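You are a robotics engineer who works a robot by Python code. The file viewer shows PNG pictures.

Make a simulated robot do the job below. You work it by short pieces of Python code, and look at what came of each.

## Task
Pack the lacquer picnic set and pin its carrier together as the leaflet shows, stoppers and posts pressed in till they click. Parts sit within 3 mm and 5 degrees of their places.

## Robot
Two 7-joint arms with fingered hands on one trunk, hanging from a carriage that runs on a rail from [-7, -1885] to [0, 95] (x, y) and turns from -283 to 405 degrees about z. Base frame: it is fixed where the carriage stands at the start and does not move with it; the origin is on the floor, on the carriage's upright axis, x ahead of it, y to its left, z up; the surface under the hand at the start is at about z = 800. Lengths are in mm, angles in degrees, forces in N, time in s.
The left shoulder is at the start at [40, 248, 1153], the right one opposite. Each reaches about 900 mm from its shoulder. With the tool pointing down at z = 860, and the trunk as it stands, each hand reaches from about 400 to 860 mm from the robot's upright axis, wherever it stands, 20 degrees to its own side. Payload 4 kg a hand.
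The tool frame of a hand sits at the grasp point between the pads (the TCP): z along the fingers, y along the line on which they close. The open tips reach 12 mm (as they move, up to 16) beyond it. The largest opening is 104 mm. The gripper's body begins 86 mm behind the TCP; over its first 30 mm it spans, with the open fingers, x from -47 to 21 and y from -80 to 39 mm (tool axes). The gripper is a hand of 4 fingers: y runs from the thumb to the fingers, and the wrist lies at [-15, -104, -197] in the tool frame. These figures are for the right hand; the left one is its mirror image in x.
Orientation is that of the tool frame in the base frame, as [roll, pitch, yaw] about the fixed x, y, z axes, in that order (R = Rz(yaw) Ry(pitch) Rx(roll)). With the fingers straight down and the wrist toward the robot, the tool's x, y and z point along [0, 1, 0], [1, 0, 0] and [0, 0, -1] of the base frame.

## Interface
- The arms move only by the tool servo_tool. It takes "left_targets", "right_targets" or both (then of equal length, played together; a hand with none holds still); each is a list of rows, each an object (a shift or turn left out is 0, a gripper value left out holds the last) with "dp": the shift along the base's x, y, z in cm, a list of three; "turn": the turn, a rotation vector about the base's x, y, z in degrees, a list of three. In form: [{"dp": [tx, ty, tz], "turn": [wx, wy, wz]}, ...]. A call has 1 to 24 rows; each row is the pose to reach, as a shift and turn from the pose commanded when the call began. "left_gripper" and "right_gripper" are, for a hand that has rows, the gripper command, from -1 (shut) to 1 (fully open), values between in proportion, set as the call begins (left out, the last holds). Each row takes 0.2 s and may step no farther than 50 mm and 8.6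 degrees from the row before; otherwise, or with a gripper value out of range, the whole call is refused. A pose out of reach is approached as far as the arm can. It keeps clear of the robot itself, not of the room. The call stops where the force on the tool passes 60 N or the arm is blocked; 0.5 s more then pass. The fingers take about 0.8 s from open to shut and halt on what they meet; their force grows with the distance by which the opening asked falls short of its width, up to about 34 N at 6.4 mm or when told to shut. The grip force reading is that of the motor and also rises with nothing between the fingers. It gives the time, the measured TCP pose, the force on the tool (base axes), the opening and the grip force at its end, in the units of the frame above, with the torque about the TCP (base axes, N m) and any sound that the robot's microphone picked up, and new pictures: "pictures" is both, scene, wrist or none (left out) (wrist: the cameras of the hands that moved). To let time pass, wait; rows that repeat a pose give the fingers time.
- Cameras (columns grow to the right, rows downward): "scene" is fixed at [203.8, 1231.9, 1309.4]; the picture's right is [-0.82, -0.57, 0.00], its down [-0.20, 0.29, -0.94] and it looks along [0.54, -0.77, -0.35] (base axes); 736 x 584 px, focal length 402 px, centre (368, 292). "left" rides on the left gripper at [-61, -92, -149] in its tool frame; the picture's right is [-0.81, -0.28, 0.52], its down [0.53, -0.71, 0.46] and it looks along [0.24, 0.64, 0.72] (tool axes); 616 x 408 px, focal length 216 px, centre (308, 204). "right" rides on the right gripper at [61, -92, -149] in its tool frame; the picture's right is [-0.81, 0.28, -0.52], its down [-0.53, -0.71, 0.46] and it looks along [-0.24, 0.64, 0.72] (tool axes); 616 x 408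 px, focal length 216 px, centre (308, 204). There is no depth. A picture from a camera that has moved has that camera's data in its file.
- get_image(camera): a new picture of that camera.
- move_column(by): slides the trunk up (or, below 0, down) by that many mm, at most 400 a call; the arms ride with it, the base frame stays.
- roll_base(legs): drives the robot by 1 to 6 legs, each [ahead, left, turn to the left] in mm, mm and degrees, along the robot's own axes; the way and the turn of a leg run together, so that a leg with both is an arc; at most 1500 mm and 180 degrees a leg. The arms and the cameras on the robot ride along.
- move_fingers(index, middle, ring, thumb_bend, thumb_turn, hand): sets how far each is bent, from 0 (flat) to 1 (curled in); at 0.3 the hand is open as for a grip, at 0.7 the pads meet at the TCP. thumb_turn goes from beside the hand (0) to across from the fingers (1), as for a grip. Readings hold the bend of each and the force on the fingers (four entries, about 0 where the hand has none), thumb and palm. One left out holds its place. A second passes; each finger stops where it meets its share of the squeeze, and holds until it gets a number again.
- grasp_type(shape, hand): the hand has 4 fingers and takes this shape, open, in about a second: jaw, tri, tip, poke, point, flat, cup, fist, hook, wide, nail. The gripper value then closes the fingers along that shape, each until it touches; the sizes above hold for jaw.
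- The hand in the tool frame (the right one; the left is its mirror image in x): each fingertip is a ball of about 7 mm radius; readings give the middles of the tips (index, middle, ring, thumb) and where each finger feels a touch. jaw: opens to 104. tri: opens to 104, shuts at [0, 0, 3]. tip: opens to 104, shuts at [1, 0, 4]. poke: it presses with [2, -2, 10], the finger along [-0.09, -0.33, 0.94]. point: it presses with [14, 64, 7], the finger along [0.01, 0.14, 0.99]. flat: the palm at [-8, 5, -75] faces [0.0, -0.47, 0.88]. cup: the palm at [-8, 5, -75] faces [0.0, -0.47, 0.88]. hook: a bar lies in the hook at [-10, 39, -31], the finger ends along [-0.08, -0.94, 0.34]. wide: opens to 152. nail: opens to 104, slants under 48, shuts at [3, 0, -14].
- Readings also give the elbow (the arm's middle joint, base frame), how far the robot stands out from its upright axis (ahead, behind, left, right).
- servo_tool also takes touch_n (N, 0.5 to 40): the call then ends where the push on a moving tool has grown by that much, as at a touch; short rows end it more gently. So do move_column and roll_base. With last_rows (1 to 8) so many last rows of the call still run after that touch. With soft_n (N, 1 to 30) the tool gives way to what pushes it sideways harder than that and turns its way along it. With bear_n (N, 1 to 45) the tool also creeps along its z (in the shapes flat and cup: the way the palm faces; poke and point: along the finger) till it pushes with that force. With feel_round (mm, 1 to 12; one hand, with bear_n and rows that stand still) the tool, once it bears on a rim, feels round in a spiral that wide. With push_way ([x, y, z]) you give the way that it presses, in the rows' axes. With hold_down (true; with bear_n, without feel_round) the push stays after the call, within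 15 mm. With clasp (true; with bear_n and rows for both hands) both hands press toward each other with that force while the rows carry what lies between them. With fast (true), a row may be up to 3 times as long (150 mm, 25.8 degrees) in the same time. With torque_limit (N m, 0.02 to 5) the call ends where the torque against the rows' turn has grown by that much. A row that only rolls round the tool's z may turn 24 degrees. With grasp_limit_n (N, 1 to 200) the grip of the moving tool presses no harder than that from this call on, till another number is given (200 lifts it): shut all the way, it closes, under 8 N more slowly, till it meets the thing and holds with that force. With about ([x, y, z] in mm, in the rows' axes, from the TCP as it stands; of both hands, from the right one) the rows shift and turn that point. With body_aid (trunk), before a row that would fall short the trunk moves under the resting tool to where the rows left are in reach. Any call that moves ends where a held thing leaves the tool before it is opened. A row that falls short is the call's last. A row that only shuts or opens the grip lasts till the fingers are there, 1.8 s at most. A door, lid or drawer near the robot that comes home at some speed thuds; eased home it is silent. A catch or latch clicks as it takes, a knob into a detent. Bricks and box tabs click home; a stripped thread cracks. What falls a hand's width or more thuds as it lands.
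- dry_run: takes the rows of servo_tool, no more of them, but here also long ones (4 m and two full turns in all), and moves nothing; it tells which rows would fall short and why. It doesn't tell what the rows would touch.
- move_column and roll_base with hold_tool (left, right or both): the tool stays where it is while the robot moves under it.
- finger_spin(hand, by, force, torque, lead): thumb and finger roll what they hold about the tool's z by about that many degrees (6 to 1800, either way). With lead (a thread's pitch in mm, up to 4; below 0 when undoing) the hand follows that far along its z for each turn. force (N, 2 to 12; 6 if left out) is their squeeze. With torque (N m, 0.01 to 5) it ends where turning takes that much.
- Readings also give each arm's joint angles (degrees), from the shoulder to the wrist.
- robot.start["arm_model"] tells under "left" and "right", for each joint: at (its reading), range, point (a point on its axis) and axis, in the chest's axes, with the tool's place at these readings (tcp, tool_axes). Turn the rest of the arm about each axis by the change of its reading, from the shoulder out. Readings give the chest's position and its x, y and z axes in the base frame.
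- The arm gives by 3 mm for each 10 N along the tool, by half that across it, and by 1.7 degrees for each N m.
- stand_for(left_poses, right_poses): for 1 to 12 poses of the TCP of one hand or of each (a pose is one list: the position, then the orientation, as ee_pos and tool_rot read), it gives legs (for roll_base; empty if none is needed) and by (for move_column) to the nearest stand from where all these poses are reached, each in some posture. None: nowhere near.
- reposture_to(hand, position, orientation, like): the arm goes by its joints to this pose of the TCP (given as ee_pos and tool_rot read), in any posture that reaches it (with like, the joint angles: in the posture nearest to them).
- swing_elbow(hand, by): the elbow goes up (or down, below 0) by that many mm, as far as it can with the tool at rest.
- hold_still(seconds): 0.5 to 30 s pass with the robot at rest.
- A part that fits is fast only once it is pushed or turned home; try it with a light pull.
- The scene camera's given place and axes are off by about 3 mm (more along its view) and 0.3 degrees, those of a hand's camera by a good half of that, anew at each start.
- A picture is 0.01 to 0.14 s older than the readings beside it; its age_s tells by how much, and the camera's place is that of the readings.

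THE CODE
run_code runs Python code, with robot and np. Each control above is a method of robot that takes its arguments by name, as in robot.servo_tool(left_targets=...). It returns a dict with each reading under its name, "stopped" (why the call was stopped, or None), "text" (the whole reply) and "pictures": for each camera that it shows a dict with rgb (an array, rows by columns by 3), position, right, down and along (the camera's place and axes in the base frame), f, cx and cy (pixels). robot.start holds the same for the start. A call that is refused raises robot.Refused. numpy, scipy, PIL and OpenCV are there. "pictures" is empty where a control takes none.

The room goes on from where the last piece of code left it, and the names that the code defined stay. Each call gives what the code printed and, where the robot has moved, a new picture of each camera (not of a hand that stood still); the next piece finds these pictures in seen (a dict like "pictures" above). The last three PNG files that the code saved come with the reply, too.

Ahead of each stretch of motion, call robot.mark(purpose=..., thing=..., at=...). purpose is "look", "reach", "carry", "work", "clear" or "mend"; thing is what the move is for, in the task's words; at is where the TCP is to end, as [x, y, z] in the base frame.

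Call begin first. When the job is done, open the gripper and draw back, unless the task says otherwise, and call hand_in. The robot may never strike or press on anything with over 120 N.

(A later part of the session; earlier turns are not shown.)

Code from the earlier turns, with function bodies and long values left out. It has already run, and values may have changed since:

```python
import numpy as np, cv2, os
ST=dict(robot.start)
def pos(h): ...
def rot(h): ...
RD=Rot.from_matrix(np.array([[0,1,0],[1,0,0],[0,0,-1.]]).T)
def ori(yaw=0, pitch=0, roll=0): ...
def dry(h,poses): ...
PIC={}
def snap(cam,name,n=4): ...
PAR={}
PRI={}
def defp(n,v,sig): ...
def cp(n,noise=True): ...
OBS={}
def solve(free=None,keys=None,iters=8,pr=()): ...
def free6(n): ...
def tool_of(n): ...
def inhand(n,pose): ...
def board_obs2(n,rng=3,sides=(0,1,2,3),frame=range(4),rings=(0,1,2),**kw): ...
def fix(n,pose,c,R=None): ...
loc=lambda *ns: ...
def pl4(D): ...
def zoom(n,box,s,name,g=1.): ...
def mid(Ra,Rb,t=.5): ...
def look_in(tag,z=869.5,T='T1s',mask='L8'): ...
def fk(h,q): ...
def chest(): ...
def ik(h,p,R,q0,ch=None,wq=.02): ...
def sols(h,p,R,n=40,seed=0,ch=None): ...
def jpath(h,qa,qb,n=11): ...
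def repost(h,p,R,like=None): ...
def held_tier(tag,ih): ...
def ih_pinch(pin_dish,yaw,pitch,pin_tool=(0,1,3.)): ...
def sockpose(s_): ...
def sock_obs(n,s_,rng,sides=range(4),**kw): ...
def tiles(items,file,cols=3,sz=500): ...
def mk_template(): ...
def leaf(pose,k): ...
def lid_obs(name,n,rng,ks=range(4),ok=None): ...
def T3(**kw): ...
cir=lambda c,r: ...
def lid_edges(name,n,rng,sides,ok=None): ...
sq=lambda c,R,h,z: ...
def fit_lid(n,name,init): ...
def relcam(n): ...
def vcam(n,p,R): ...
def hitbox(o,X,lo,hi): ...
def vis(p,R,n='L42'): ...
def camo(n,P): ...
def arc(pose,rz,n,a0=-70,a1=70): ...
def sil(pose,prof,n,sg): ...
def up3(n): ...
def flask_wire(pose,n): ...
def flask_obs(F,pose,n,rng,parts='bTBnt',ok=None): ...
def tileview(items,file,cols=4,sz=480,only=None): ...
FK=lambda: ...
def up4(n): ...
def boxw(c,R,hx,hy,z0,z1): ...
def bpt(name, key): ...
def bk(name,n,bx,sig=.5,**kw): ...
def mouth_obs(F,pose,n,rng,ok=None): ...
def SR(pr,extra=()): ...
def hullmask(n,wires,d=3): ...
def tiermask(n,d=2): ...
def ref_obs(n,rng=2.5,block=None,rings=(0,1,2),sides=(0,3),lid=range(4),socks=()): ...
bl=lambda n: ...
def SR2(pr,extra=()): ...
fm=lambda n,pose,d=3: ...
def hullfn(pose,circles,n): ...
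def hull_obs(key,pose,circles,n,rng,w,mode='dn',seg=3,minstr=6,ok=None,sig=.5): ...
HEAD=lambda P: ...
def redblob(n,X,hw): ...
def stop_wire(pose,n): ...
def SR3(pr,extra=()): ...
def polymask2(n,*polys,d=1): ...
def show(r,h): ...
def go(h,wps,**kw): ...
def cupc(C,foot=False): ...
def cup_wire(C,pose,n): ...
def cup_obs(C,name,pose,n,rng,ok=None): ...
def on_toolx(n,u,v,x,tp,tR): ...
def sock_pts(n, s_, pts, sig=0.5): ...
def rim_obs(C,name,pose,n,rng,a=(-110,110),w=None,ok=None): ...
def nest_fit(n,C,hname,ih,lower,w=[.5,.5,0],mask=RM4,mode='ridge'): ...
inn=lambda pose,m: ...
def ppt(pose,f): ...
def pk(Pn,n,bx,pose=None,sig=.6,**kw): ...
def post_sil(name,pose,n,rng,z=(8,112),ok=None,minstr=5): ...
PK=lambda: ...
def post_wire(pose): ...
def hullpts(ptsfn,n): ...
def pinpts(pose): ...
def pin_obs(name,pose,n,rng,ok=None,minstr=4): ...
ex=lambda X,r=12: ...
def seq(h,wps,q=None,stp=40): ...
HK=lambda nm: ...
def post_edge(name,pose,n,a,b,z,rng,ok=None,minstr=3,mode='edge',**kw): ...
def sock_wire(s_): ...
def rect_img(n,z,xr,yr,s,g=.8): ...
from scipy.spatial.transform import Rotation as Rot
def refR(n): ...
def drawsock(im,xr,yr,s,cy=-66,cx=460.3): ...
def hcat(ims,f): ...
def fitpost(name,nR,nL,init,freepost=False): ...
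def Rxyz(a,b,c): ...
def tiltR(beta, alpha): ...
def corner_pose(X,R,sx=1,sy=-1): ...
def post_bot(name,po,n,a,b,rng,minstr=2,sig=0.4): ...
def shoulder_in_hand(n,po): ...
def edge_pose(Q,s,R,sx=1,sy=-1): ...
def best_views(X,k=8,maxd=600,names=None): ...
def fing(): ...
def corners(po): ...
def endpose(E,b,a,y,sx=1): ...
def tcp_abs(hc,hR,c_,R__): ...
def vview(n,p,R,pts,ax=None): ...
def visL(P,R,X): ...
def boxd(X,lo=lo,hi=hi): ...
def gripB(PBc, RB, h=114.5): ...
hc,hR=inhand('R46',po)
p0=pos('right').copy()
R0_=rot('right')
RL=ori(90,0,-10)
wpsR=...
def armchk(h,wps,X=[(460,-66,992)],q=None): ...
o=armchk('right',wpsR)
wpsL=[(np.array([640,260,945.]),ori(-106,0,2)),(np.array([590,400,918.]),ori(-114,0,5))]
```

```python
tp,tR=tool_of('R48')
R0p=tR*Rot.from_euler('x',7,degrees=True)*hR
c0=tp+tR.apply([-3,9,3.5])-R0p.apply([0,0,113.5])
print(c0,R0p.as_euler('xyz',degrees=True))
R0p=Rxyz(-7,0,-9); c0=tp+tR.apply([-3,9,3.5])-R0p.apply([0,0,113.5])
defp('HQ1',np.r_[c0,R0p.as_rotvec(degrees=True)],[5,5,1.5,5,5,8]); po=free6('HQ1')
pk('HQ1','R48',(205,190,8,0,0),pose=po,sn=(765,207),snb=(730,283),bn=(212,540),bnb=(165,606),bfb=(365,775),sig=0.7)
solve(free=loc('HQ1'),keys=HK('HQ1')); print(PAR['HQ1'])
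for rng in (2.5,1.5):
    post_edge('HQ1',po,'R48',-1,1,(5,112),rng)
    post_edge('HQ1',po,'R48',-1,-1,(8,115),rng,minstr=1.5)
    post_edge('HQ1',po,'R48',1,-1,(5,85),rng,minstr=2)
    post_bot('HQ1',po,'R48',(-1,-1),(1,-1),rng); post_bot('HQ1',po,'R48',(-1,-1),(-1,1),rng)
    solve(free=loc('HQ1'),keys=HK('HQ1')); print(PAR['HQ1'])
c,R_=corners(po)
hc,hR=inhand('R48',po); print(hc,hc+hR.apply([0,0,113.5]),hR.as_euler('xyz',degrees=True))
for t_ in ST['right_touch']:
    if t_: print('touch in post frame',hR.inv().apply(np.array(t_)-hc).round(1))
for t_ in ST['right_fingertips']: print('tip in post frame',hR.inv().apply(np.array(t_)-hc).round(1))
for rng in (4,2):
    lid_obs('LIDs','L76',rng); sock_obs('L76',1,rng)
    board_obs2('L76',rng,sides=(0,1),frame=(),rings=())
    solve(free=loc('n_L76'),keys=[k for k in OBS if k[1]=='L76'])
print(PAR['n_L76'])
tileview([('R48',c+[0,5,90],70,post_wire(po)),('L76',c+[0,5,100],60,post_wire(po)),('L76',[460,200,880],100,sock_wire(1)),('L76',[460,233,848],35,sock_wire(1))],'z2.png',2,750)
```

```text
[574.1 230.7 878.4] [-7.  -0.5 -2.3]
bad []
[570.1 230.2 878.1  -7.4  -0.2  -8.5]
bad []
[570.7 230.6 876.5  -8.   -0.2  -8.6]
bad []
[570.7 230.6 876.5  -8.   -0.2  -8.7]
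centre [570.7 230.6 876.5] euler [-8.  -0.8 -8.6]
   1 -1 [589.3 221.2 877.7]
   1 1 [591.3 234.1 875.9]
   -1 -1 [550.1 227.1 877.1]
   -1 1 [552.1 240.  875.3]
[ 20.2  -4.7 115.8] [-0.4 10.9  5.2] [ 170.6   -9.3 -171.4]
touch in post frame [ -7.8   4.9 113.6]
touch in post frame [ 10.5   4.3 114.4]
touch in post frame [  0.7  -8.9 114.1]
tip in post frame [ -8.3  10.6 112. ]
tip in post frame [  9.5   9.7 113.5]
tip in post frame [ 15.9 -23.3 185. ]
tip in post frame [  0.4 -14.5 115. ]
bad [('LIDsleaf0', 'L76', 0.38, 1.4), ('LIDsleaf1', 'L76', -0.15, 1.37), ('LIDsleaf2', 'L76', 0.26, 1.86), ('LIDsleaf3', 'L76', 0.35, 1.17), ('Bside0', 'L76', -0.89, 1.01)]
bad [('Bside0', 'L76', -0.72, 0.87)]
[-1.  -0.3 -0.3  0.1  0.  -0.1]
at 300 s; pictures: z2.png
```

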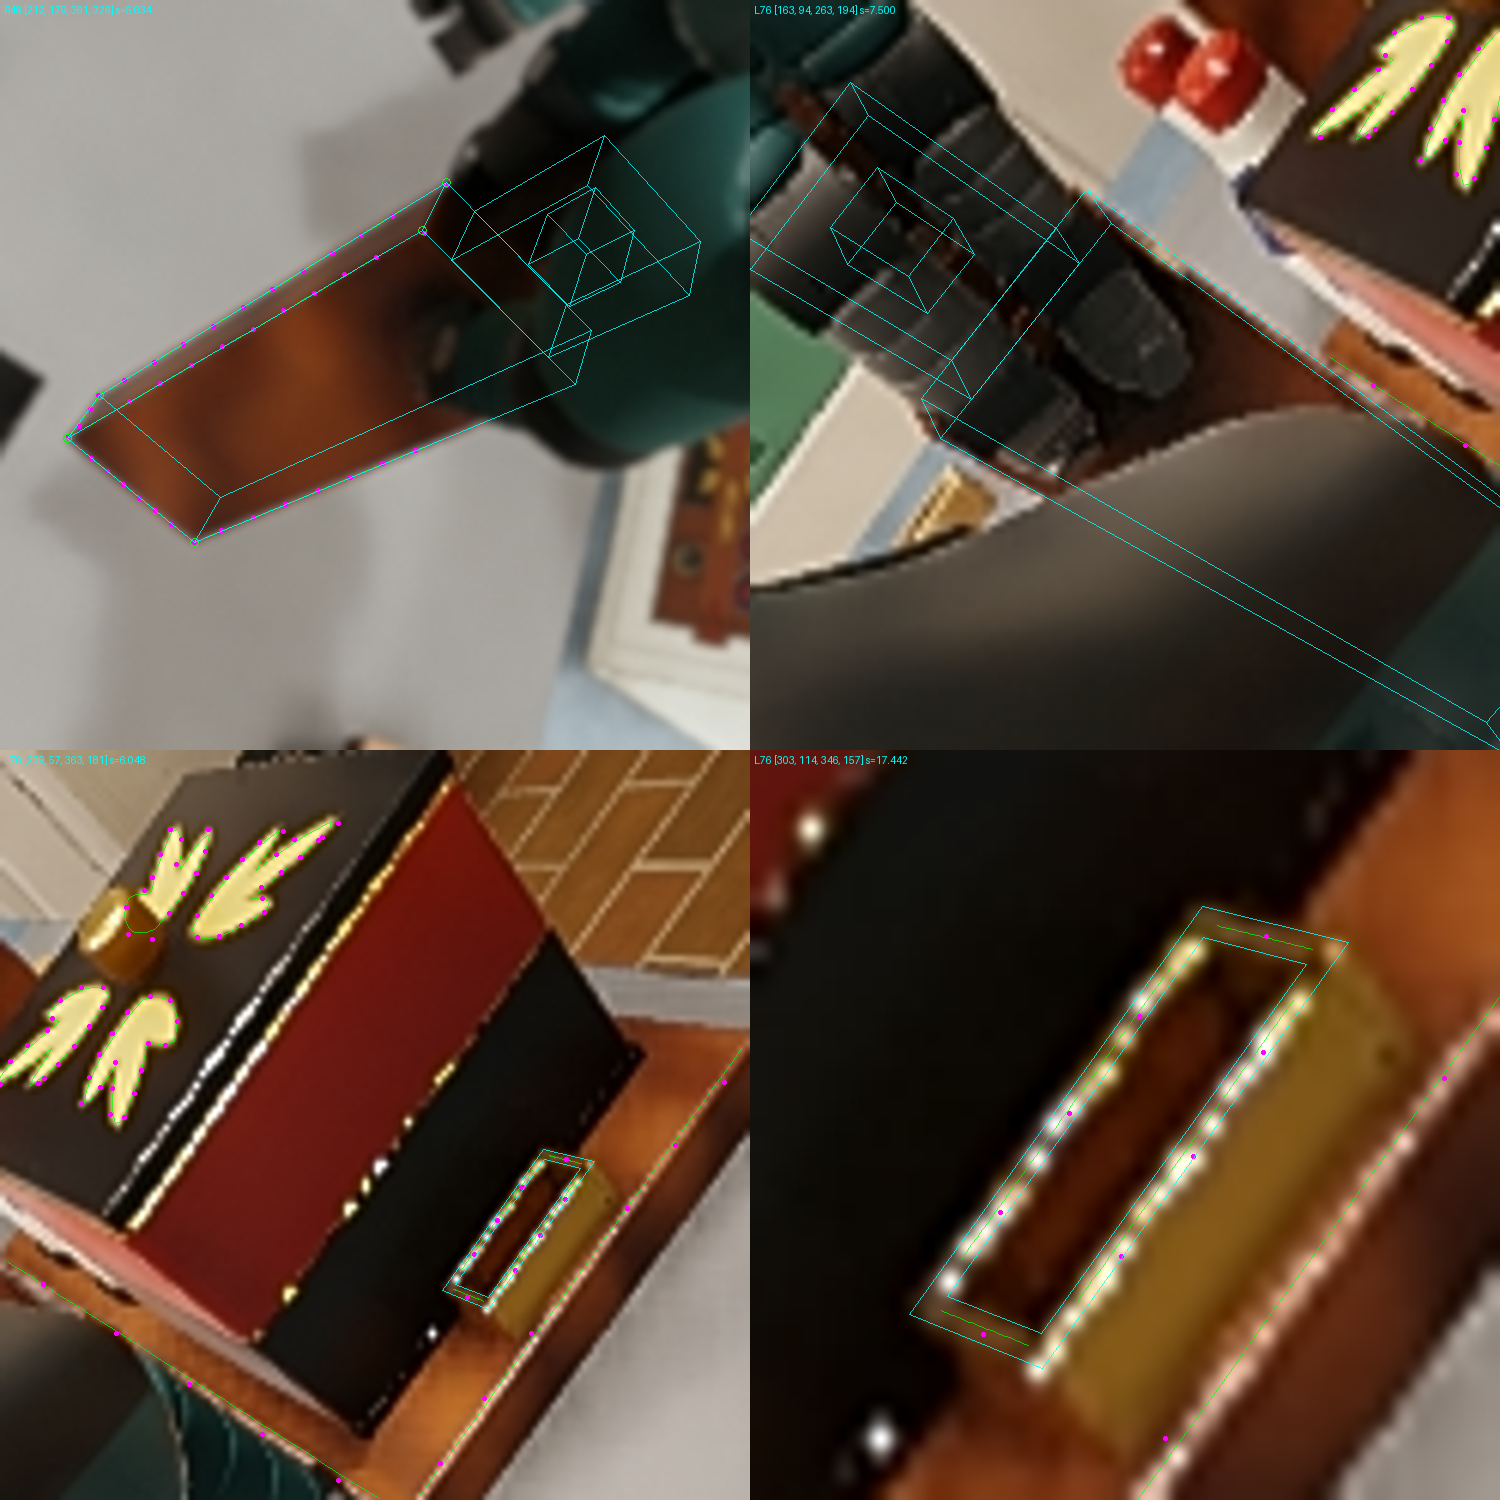

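```python
# the finger tips must lie symmetrically about the post: scale the fit about the camera
c,Rm=po(PAR); camp=np.array(cp('R48')['position'])
g=c+Rm@np.array([0,0,113.5]); nrm=Rm[:,1]
s_=1-2.1/np.dot(g-camp,nrm); print('scale',s_)
g2=camp+(g-camp)*s_; c2=camp+(c-camp)*s_; ax=(g2-c2)/np.linalg.norm(g2-c2)
PAR['HQ1'][:3]=c+(g2-g)*0.8+(c2-c-(g2-g))*0.4
hc,hR=inhand('R48',po); print(hc,hc+hR.apply([0,0,113.5]))
Rf=tiltR(-12,-8)
cH=corner_pose([444.5,237.0,853.0],Rf,-1,1)
W=[(np.array([520,234,872.]),tiltR(-10,-3)),(np.array([474,232,864.]),tiltR(-11.5,-7)),(cH,Rf)]
wps=[tcp_abs(hc,hR,c_,R__) for c_,R__ in W]
fin=[tcp_abs(hc,hR,np.array([460.3,233,842.]),tiltR(-3,-5)),tcp_abs(hc,hR,np.array([460.3,233,832.]),tiltR(0,0))]
for p_,R__ in wps+fin: print(p_.round(1),(R__*RD.inv()).as_euler('xyz',degrees=True).round(1))
armchk('right',wps+fin); print(dry('right',wps+fin))
```

```text
scale 0.9843576991423657
[ 20.9  -5.9 113.1] [0.3 9.7 2.6]
[515.3 244.2 986.6] [-12.    2.4  98.4]
[461.3 245.2 977.7] [-15.8   4.5  98. ]
[449.3 244.7 970.5] [-16.7   5.1  97.9]
[451.6 229.1 956.8] [-15.1  -4.2  98.9]
[461.6 223.1 946.7] [-10.6  -7.9  98.6]
w0         err   0.0 q [ 85.  -9. -77.  63.  87. -65. -34.] elbow [ 356. -170. 1130.]
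w1         err   0.0 q [ 86.  -5. -81.  78.  79. -63. -21.] elbow [ 360. -189. 1129.]
w2         err   0.0 q [ 85.  -5. -82.  81.  77. -63. -18.] elbow [ 360. -192. 1128.]
w3         err   0.0 q [ 79.   3. -80.  88.  78. -55. -20.] elbow [ 361. -235. 1094.]
w4         err   0.0 q [ 76.   4. -78.  85.  83. -54. -26.] elbow [ 358. -243. 1076.]
every row is in reach
right fingertips at the last pose, as now bent (base frame): [[455.0, 246.0, 941.0], [473.0, 246.0, 943.0], [479.0, 213.0, 1015.0], [464.0, 222.0, 944.0]]
at 300 s; pictures: scene
```

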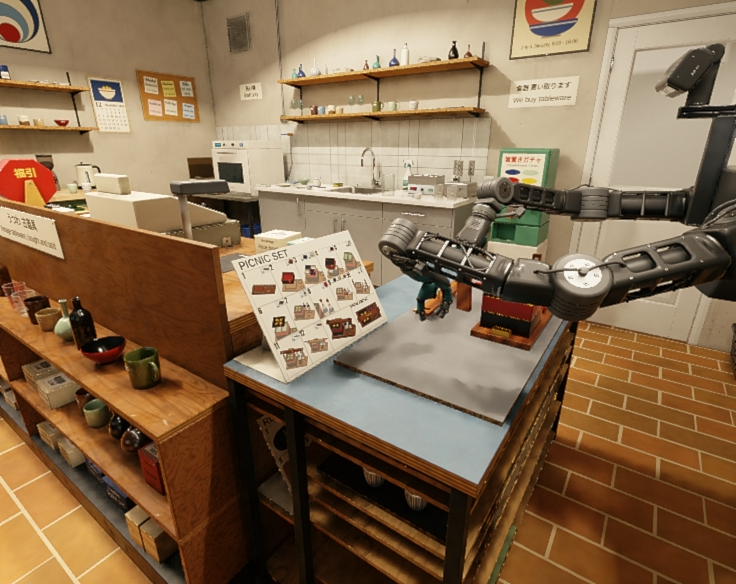

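```python
wps[-1]=(wps[-1][0]+[0,0,1.2],wps[-1][1])
robot.mark(purpose="carry",thing="left post",at=list(np.round(wps[-1][0],1)))
r=go('right',wps,step=18,blend=12,hold=1)
fing(); print(ST['right_elbow'],ST['right_joint angles'])
snap('right','R49'); snap('left','L77')
zoom('R49',(205,190,335,310),8,'z1.png',0.8)
zoom('L77',(230,30,370,180),7,'z2.png',0.8)
```

```text
right pos [451.5 247.2 970.8] rot [-16.5 -10.2  97.8] F [-0.2, 1.1, -0.4] T [0.03, 0.05, -0.01] w 11.3 ff [4.0, 3.9, 0.2, 0.0, 7.6, 0.0] stop None t 302.1
   > right_touch: [[7.7, 17.1, 6.1], [-11.0, 14.0, 7.3], -, [-0.1, 2.5, 2.4]]
   stopped None
   right_ee_pos [451.5, 247.2, 970.8]
   right_mean force [-0.01, 0.01, 0.56]
   right_bend [0.55, 0.58, 1.0, 0.73, 1.0]
   right_finger forces [4.0, 3.9, 0.2, 0.0, 7.6, 0.0]
   right_fingertips [[6.7, 22.3, 7.1], [-10.8, 19.0, 8.3], [-26.0, -4.5, -65.6], [0.7, -3.2, 1.5]]
   right_touch [[7.7, 17.1, 6.1], [-11.0, 14.0, 7.3], None, [-0.1, 2.5, 2.4]]
   right_gripper_width 11.3
   right_grip_force 7.5
[361.0, -197.0, 1172.5] [94.6, -4.2, -90.8, 80.6, 87.9, -55.0, -17.1]
at 302 s; pictures: scene, right, z1.png, z2.png
```

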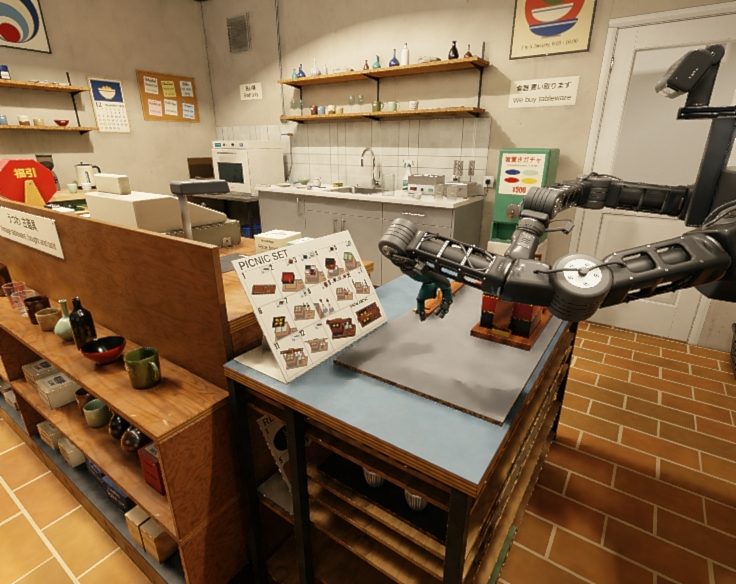

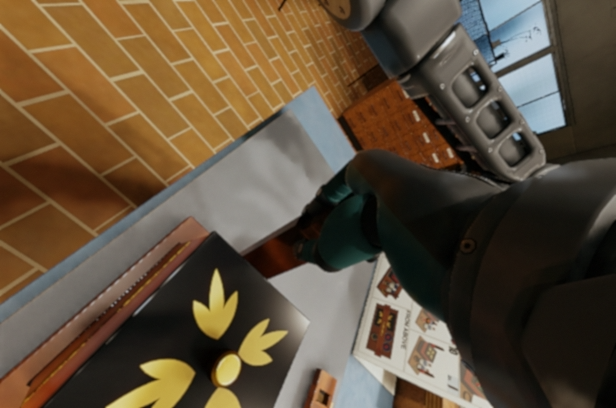

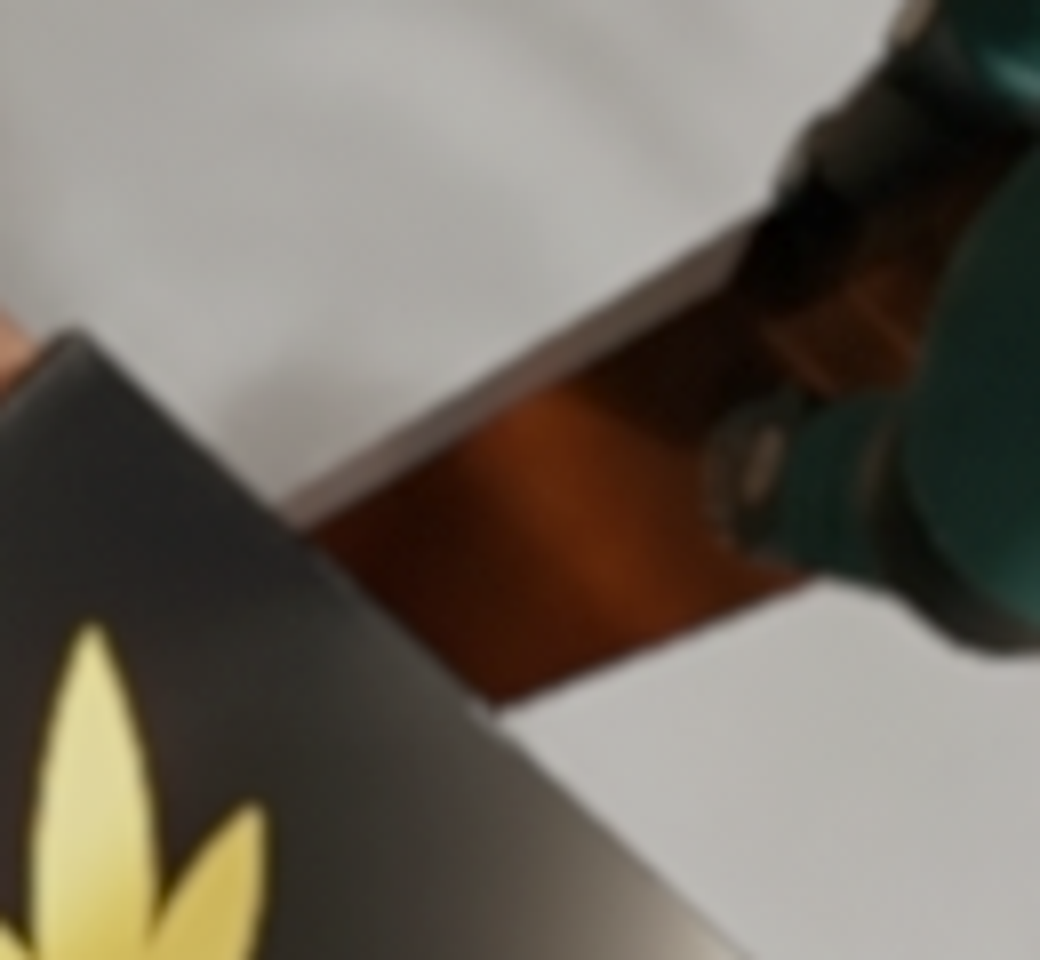

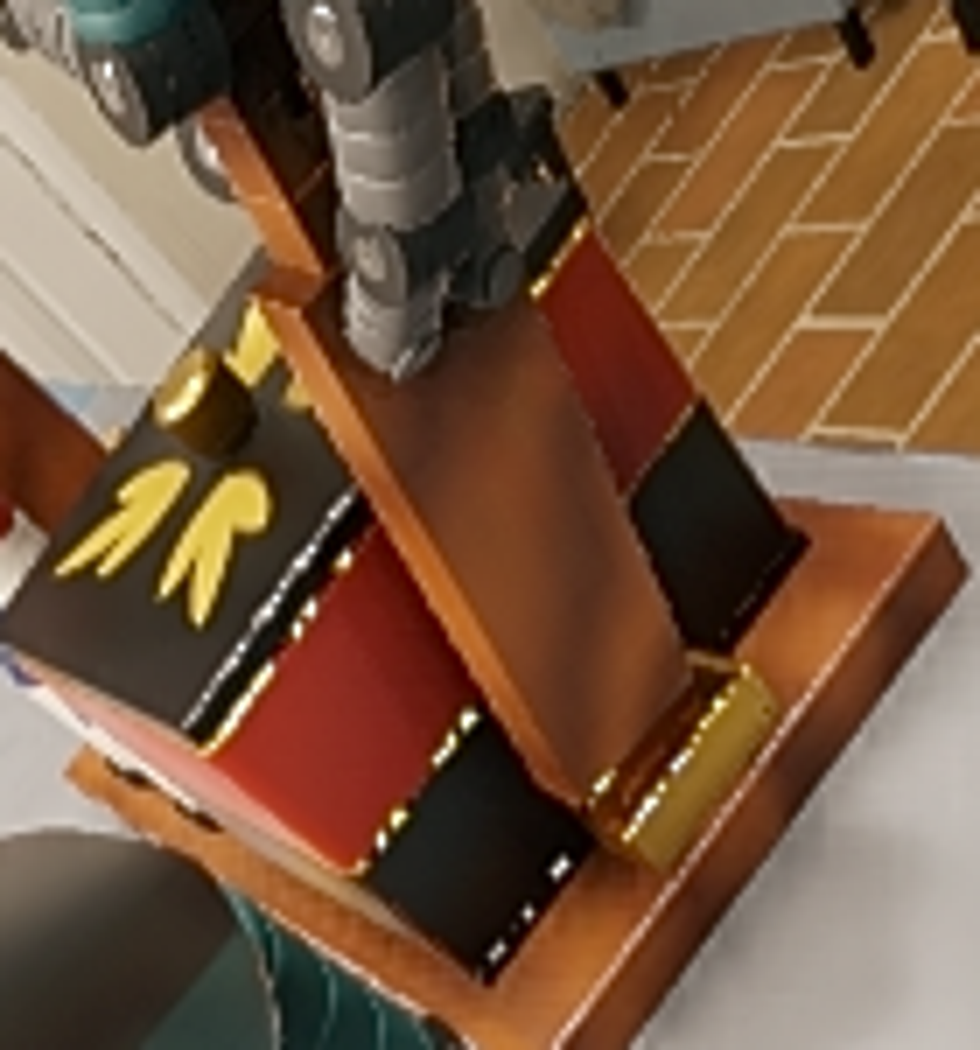

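```python
for rng in (4,2):
    lid_obs('LIDs','R49',rng)
    solve(free=loc('n_R49'),keys=[k for k in OBS if k[1]=='R49'])
print(PAR['n_R49'])
tp,tR=tool_of('R49'); c=tp+tR.apply(hc); R_=tR*hR
defp('HQ2',np.r_[c,R_.as_rotvec(degrees=True)],[4,4,3,3,3,4]); po=free6('HQ2'); corners(po)
PAR['n_L77']=PAR['n_L76'].copy(); PRI['n_L77']=PRI['n_L76']
print(PIC['L77']['position'],PIC['L76']['position'])
for rng in (3,1.5):
    lid_obs('LIDs','L77',rng,ks=(0,3) ,ok=None)
    board_obs2('L77',rng,sides=(0,1),frame=(),rings=())
    sock_obs('L77',1,rng,sides=(1,))
    solve(free=loc('n_L77'),keys=[k for k in OBS if k[1]=='L77'])
print(PAR['n_L77'])
tileview([('L77',c+[-5,10,60],80,post_wire(po)+sock_wire(1)),('L77',[460,233,852],35,post_wire(po)+sock_wire(1)),('L77',[460,233,852],35,[]),('R49',c+[0,5,90],70,post_wire(po))],'z2.png',2,750)
zoom('L77',(295,110,345,160),18,'z1.png',0.7)
```

```text
bad []
bad []
[ 0.2 -0.8 -0.5 -0.   0.   0. ]
centre [465.6 232.1 856.9] euler [-12.   -7.6   0. ]
   1 -1 [485.  225.7 860.9]
   1 1 [485.4 238.6 858.1]
   -1 -1 [445.8 225.7 855.6]
   -1 1 [446.1 238.6 852.9]
[ 559.4  513.9 1061.7] [ 559.4  513.7 1061.7]
bad [('LIDsleaf3', 'L77', 0.35, 1.12), ('Bside0', 'L77', -0.79, 0.88)]
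bad [('Bside0', 'L77', -0.79, 0.88)]
[-1.  -0.3 -0.2  0.   0.  -0.1]
at 302 s; pictures: z2.png, z1.png
```

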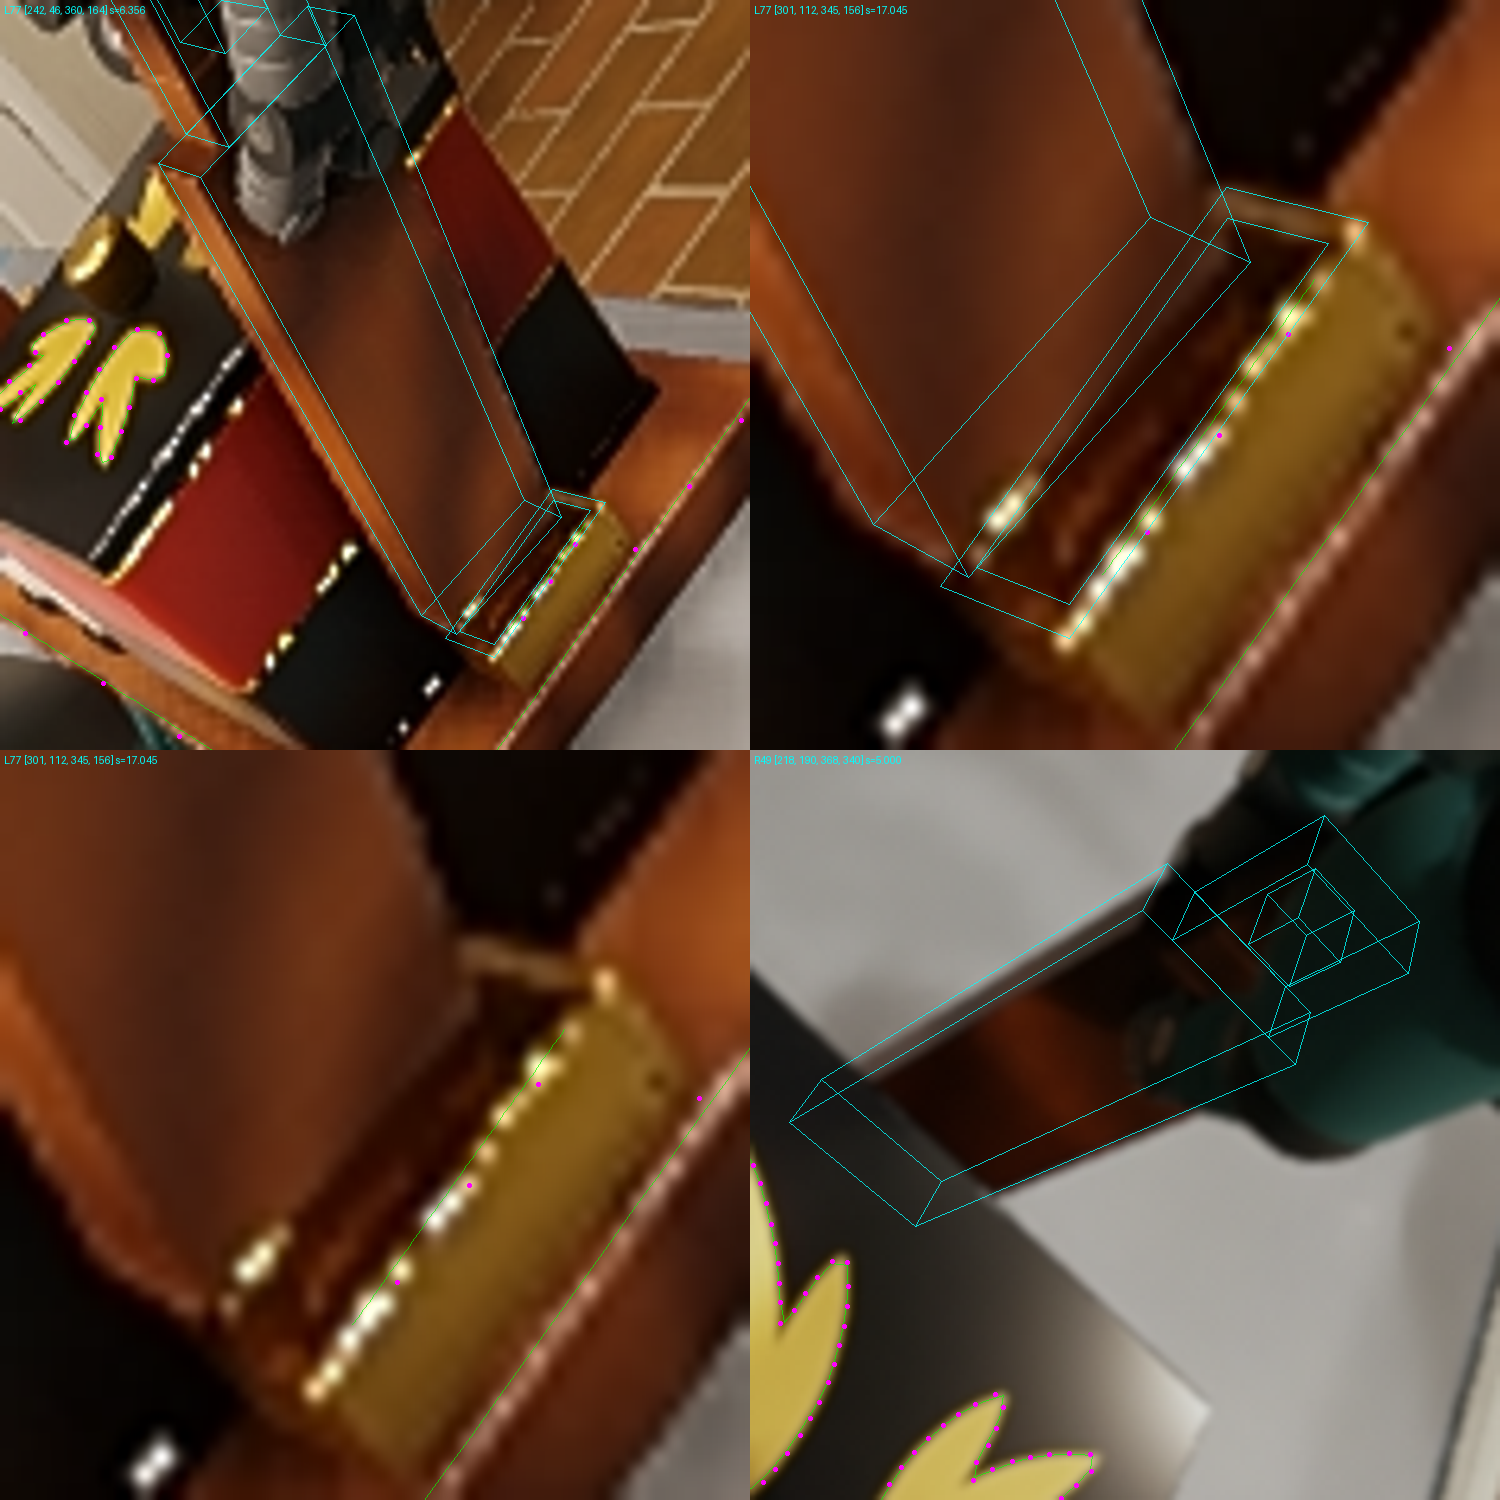

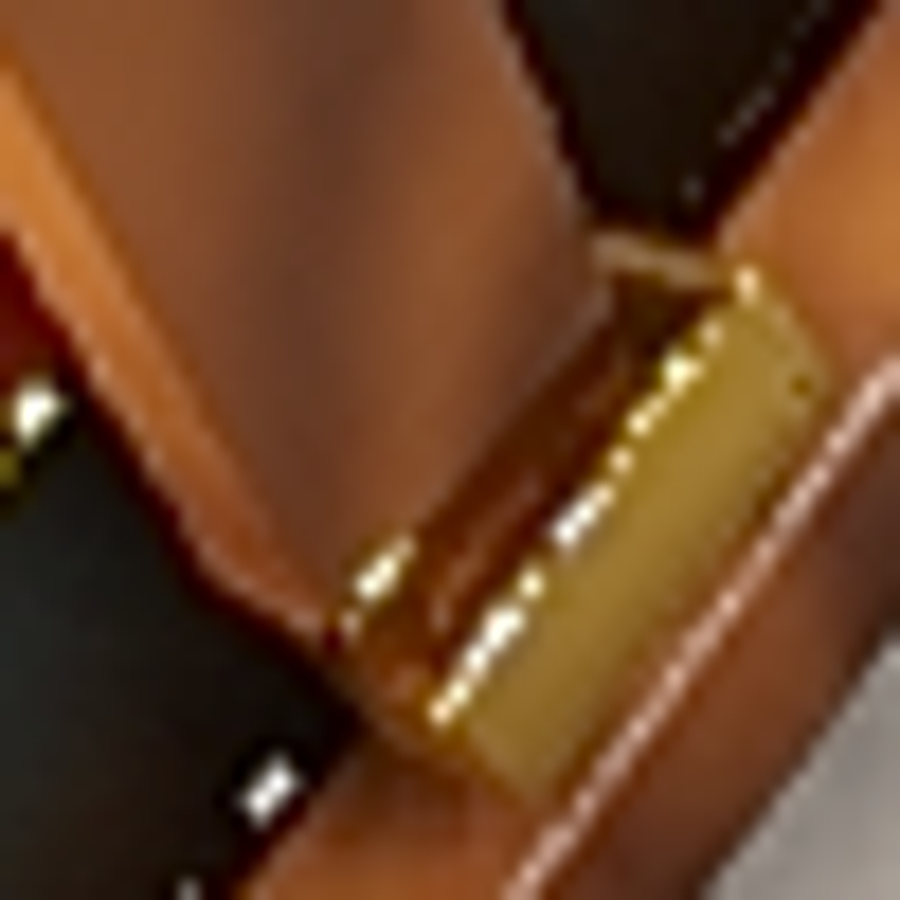

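```python
def pseudo(n,src,tag,fnobs):
    nx=n+'x'; PIC[nx]={k:v for k,v in PIC[n].items() if k not in ('A','mask')}; PIC[nx]['rgb']=PIC[src]['rgb']
    PAR['n_'+nx]=PAR['n_'+n].copy(); PRI['n_'+nx]=PRI['n_'+n]
    fnobs(nx)
    for k in [k for k in OBS if k[1]==nx]: OBS[(k[0]+tag,n)]=OBS.pop(k)
    del PIC[nx]
def ob(nx,rng=2):
    post_edge('HQ2',po,nx,-1,1,(5,112),rng); post_edge('HQ2',po,nx,-1,-1,(8,115),rng,minstr=1.5); post_edge('HQ2',po,nx,1,-1,(5,85),rng,minstr=2)
    post_bot('HQ2',po,nx,(-1,-1),(1,-1),rng); post_bot('HQ2',po,nx,(-1,-1),(-1,1),rng)
    pk('HQ2',nx,(205,190,8,0,0),pose=po,sn=(765,207),snb=(730,283),sig=0.8)
pk('HQ2','L77',(295,110,18,0,0),pose=po,bn=(622,305),bf=(312,640),bfb=(208,582),sig=0.6)
pk('HQ2','L77',(230,30,7,0,0),pose=po,sfb=(252,295),sf=(297,312),sig=0.6)
for rng in (2,1.5):
    pseudo('R49','R48','x',lambda nx:ob(nx,rng))
    post_edge('HQ2',po,'L77',1,-1,(4,80),rng); post_edge('HQ2',po,'L77',1,1,(15,118),rng); post_edge('HQ2',po,'L77',-1,1,(10,95),rng)
    post_bot('HQ2',po,'L77',(-1,1),(0.4,1),rng); post_bot('HQ2',po,'L77',(1,-1),(1,1),rng)
    solve(free=loc('HQ2'),keys=HK('HQ2')); print(PAR['HQ2'])
c,R_=corners(po)
hc2,hR2=inhand('R49',po); print(hc2,hc2+hR2.apply([0,0,113.5]))
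for t_ in ST['right_fingertips']: print('tip in post frame',hR2.inv().apply(np.array(t_)-hc2).round(1))
tileview([('L77',c+[-5,10,60],80,post_wire(po)+sock_wire(1)),('L77',[460,233,852],35,post_wire(po)+sock_wire(1)),('L77',[460,233,852],35,[]),('R49',c+[0,5,90],70,post_wire(po))],'z2.png',2,750,only='HQ2')
```

```text
bad [('HQ2e-11', 'L77', -0.82, 0.84)]
[466.1 230.2 857.4 -12.2  -7.3   0.6]
bad []
[466.1 230.2 857.4 -12.2  -7.4   0.2]
centre [466.1 230.2 857.4] euler [-12.2  -7.3   1. ]
   1 -1 [485.6 224.1 861.3]
   1 1 [485.8 237.  858.5]
   -1 -1 [446.4 223.4 856.2]
   -1 1 [446.5 236.3 853.4]
[ 20.6  -7.9 112.9] [-0.2  7.8  2.4]
tip in post frame [ -7.9  14.3 109.7]
tip in post frame [  9.9  13.  111.2]
tip in post frame [ 15.6 -20.2 182.7]
tip in post frame [  0.4 -11.  112.7]
at 302 s; pictures: z2.png
```

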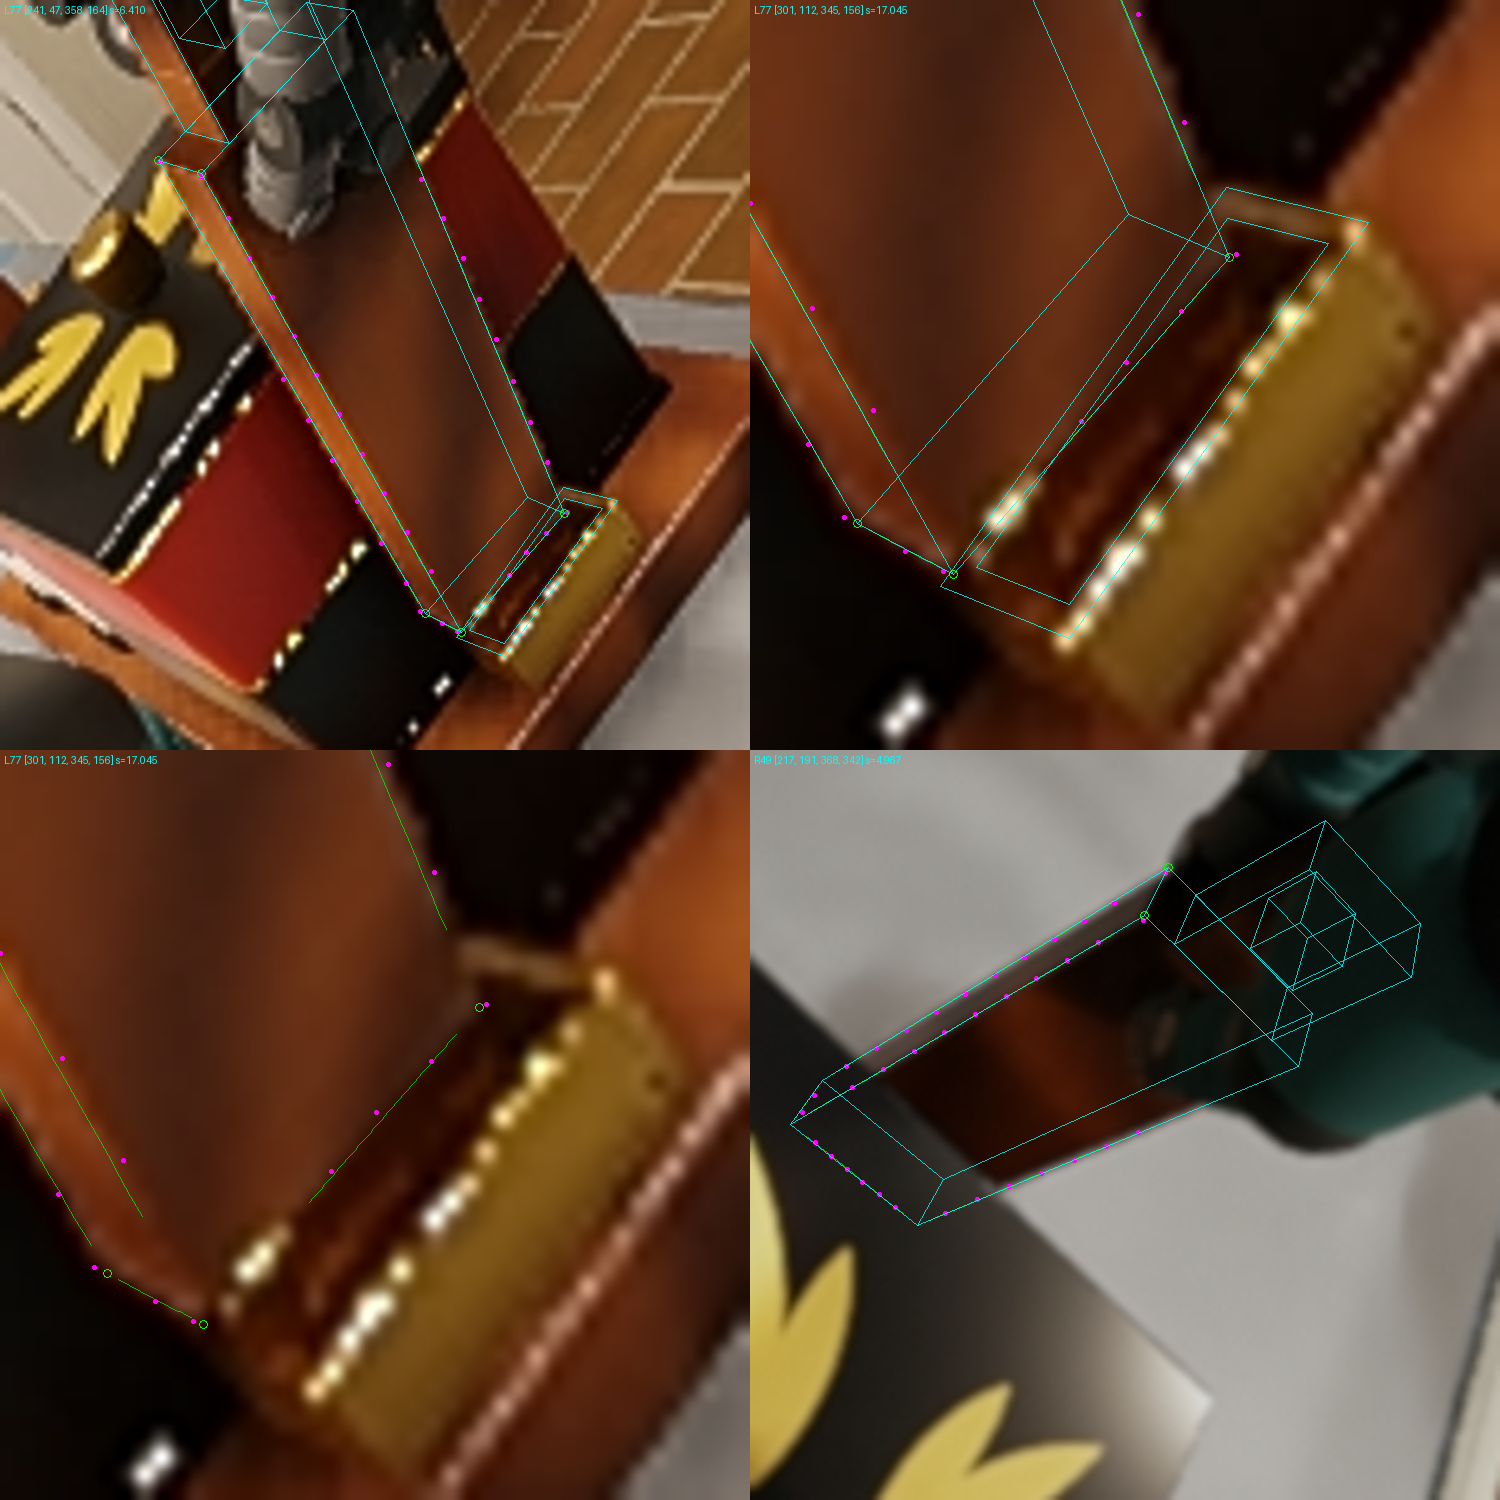

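```python
def tR3(b,a,y): return Rot.from_euler('z',y,degrees=True)*tiltR(b,a)
Q=np.array([439.9,240.4,848.3])
R1=tR3(-12.2,-8.3,-0.3); R2=tR3(-12.2,-9,-0.8); R3=tR3(-8,-9,-0.8)
W=[(corner_pose([444.8,237.0,848.8],R1,-1,1),R1),(corner_pose([441.3,241.5,845.7],R2,-1,1),R2),(edge_pose(Q+[-1.2,1.3,0],4.6,R3,-1,1),R3)]
wps=[fix('R49',po,c_,R__) for c_,R__ in W]
for p_,R__ in wps: print(p_,(R__*RD.inv()).as_euler('xyz',degrees=True))
print(pos('right'))
robot.mark(purpose="carry",thing="left post",at=list(np.round(wps[-1][0],1)))
r=go('right',wps,step=3,astep=2,blend=0.5,ease=False,touch_n=3)
print(ST['right_fingertips'])
snap('right','R50'); snap('left','L78')
PAR['n_L78']=PAR['n_L77'].copy(); PRI['n_L78']=PRI['n_L77']; print(np.array(PIC['L78']['position'])-PIC['L77']['position'])
for rng in (4,2):
    lid_obs('LIDs','R50',rng); solve(free=loc('n_R50'),keys=[k for k in OBS if k[1]=='R50'])
tp,tR=tool_of('R50'); c=tp+tR.apply(hc2); R_=tR*hR2
defp('HQ3',np.r_[c,R_.as_rotvec(degrees=True)],[4,4,3,3,3,4]); po=free6('HQ3'); corners(po)
tileview([('L78',c+[-5,10,60],80,post_wire(po)+sock_wire(1)),('L78',[460,233,852],35,post_wire(po)+sock_wire(1)),('L78',[460,233,852],35,[]),('R50',c+[0,5,90],70,post_wire(po))],'z2.png',2,750,only='HQ3')
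```

```text
[448.1 247.7 966.2] [-17.3   5.2  96.6]
[443.2 252.2 963.2] [-18.    5.3  96. ]
[441.1 243.3 961.7] [-18.5   1.1  96.6]
[451.5 247.2 970.8]
right pos [441.8 242.4 961.7] rot [-15.2 -15.2  96.1] F [0.1, -1.1, -0.8] T [-0.04, -0.02, -0.01] w 11.2 ff [4.2, 3.8, 0.3, 0.0, 8.2, 0.0] stop None t 304.1
   > right_touch: [[6.7, 16.2, 5.8], [-10.9, 15.5, 7.0], -, [0.5, 1.9, 3.3]]
[[7.2, 20.7, 6.9], [-10.8, 19.0, 8.3], [-26.0, -4.5, -65.6], [0.0, -3.2, 2.1]]
[-0.1  0.  -0.1]
bad []
bad []
centre [460.5 234.  847.9] euler [-7.9 -9.4 -0.5]
   1 -1 [479.8 227.3 852. ]
   1 1 [480.2 240.4 850.2]
   -1 -1 [440.7 227.7 845.5]
   -1 1 [441.2 240.7 843.7]
at 304 s; pictures: scene, right, z2.png
```

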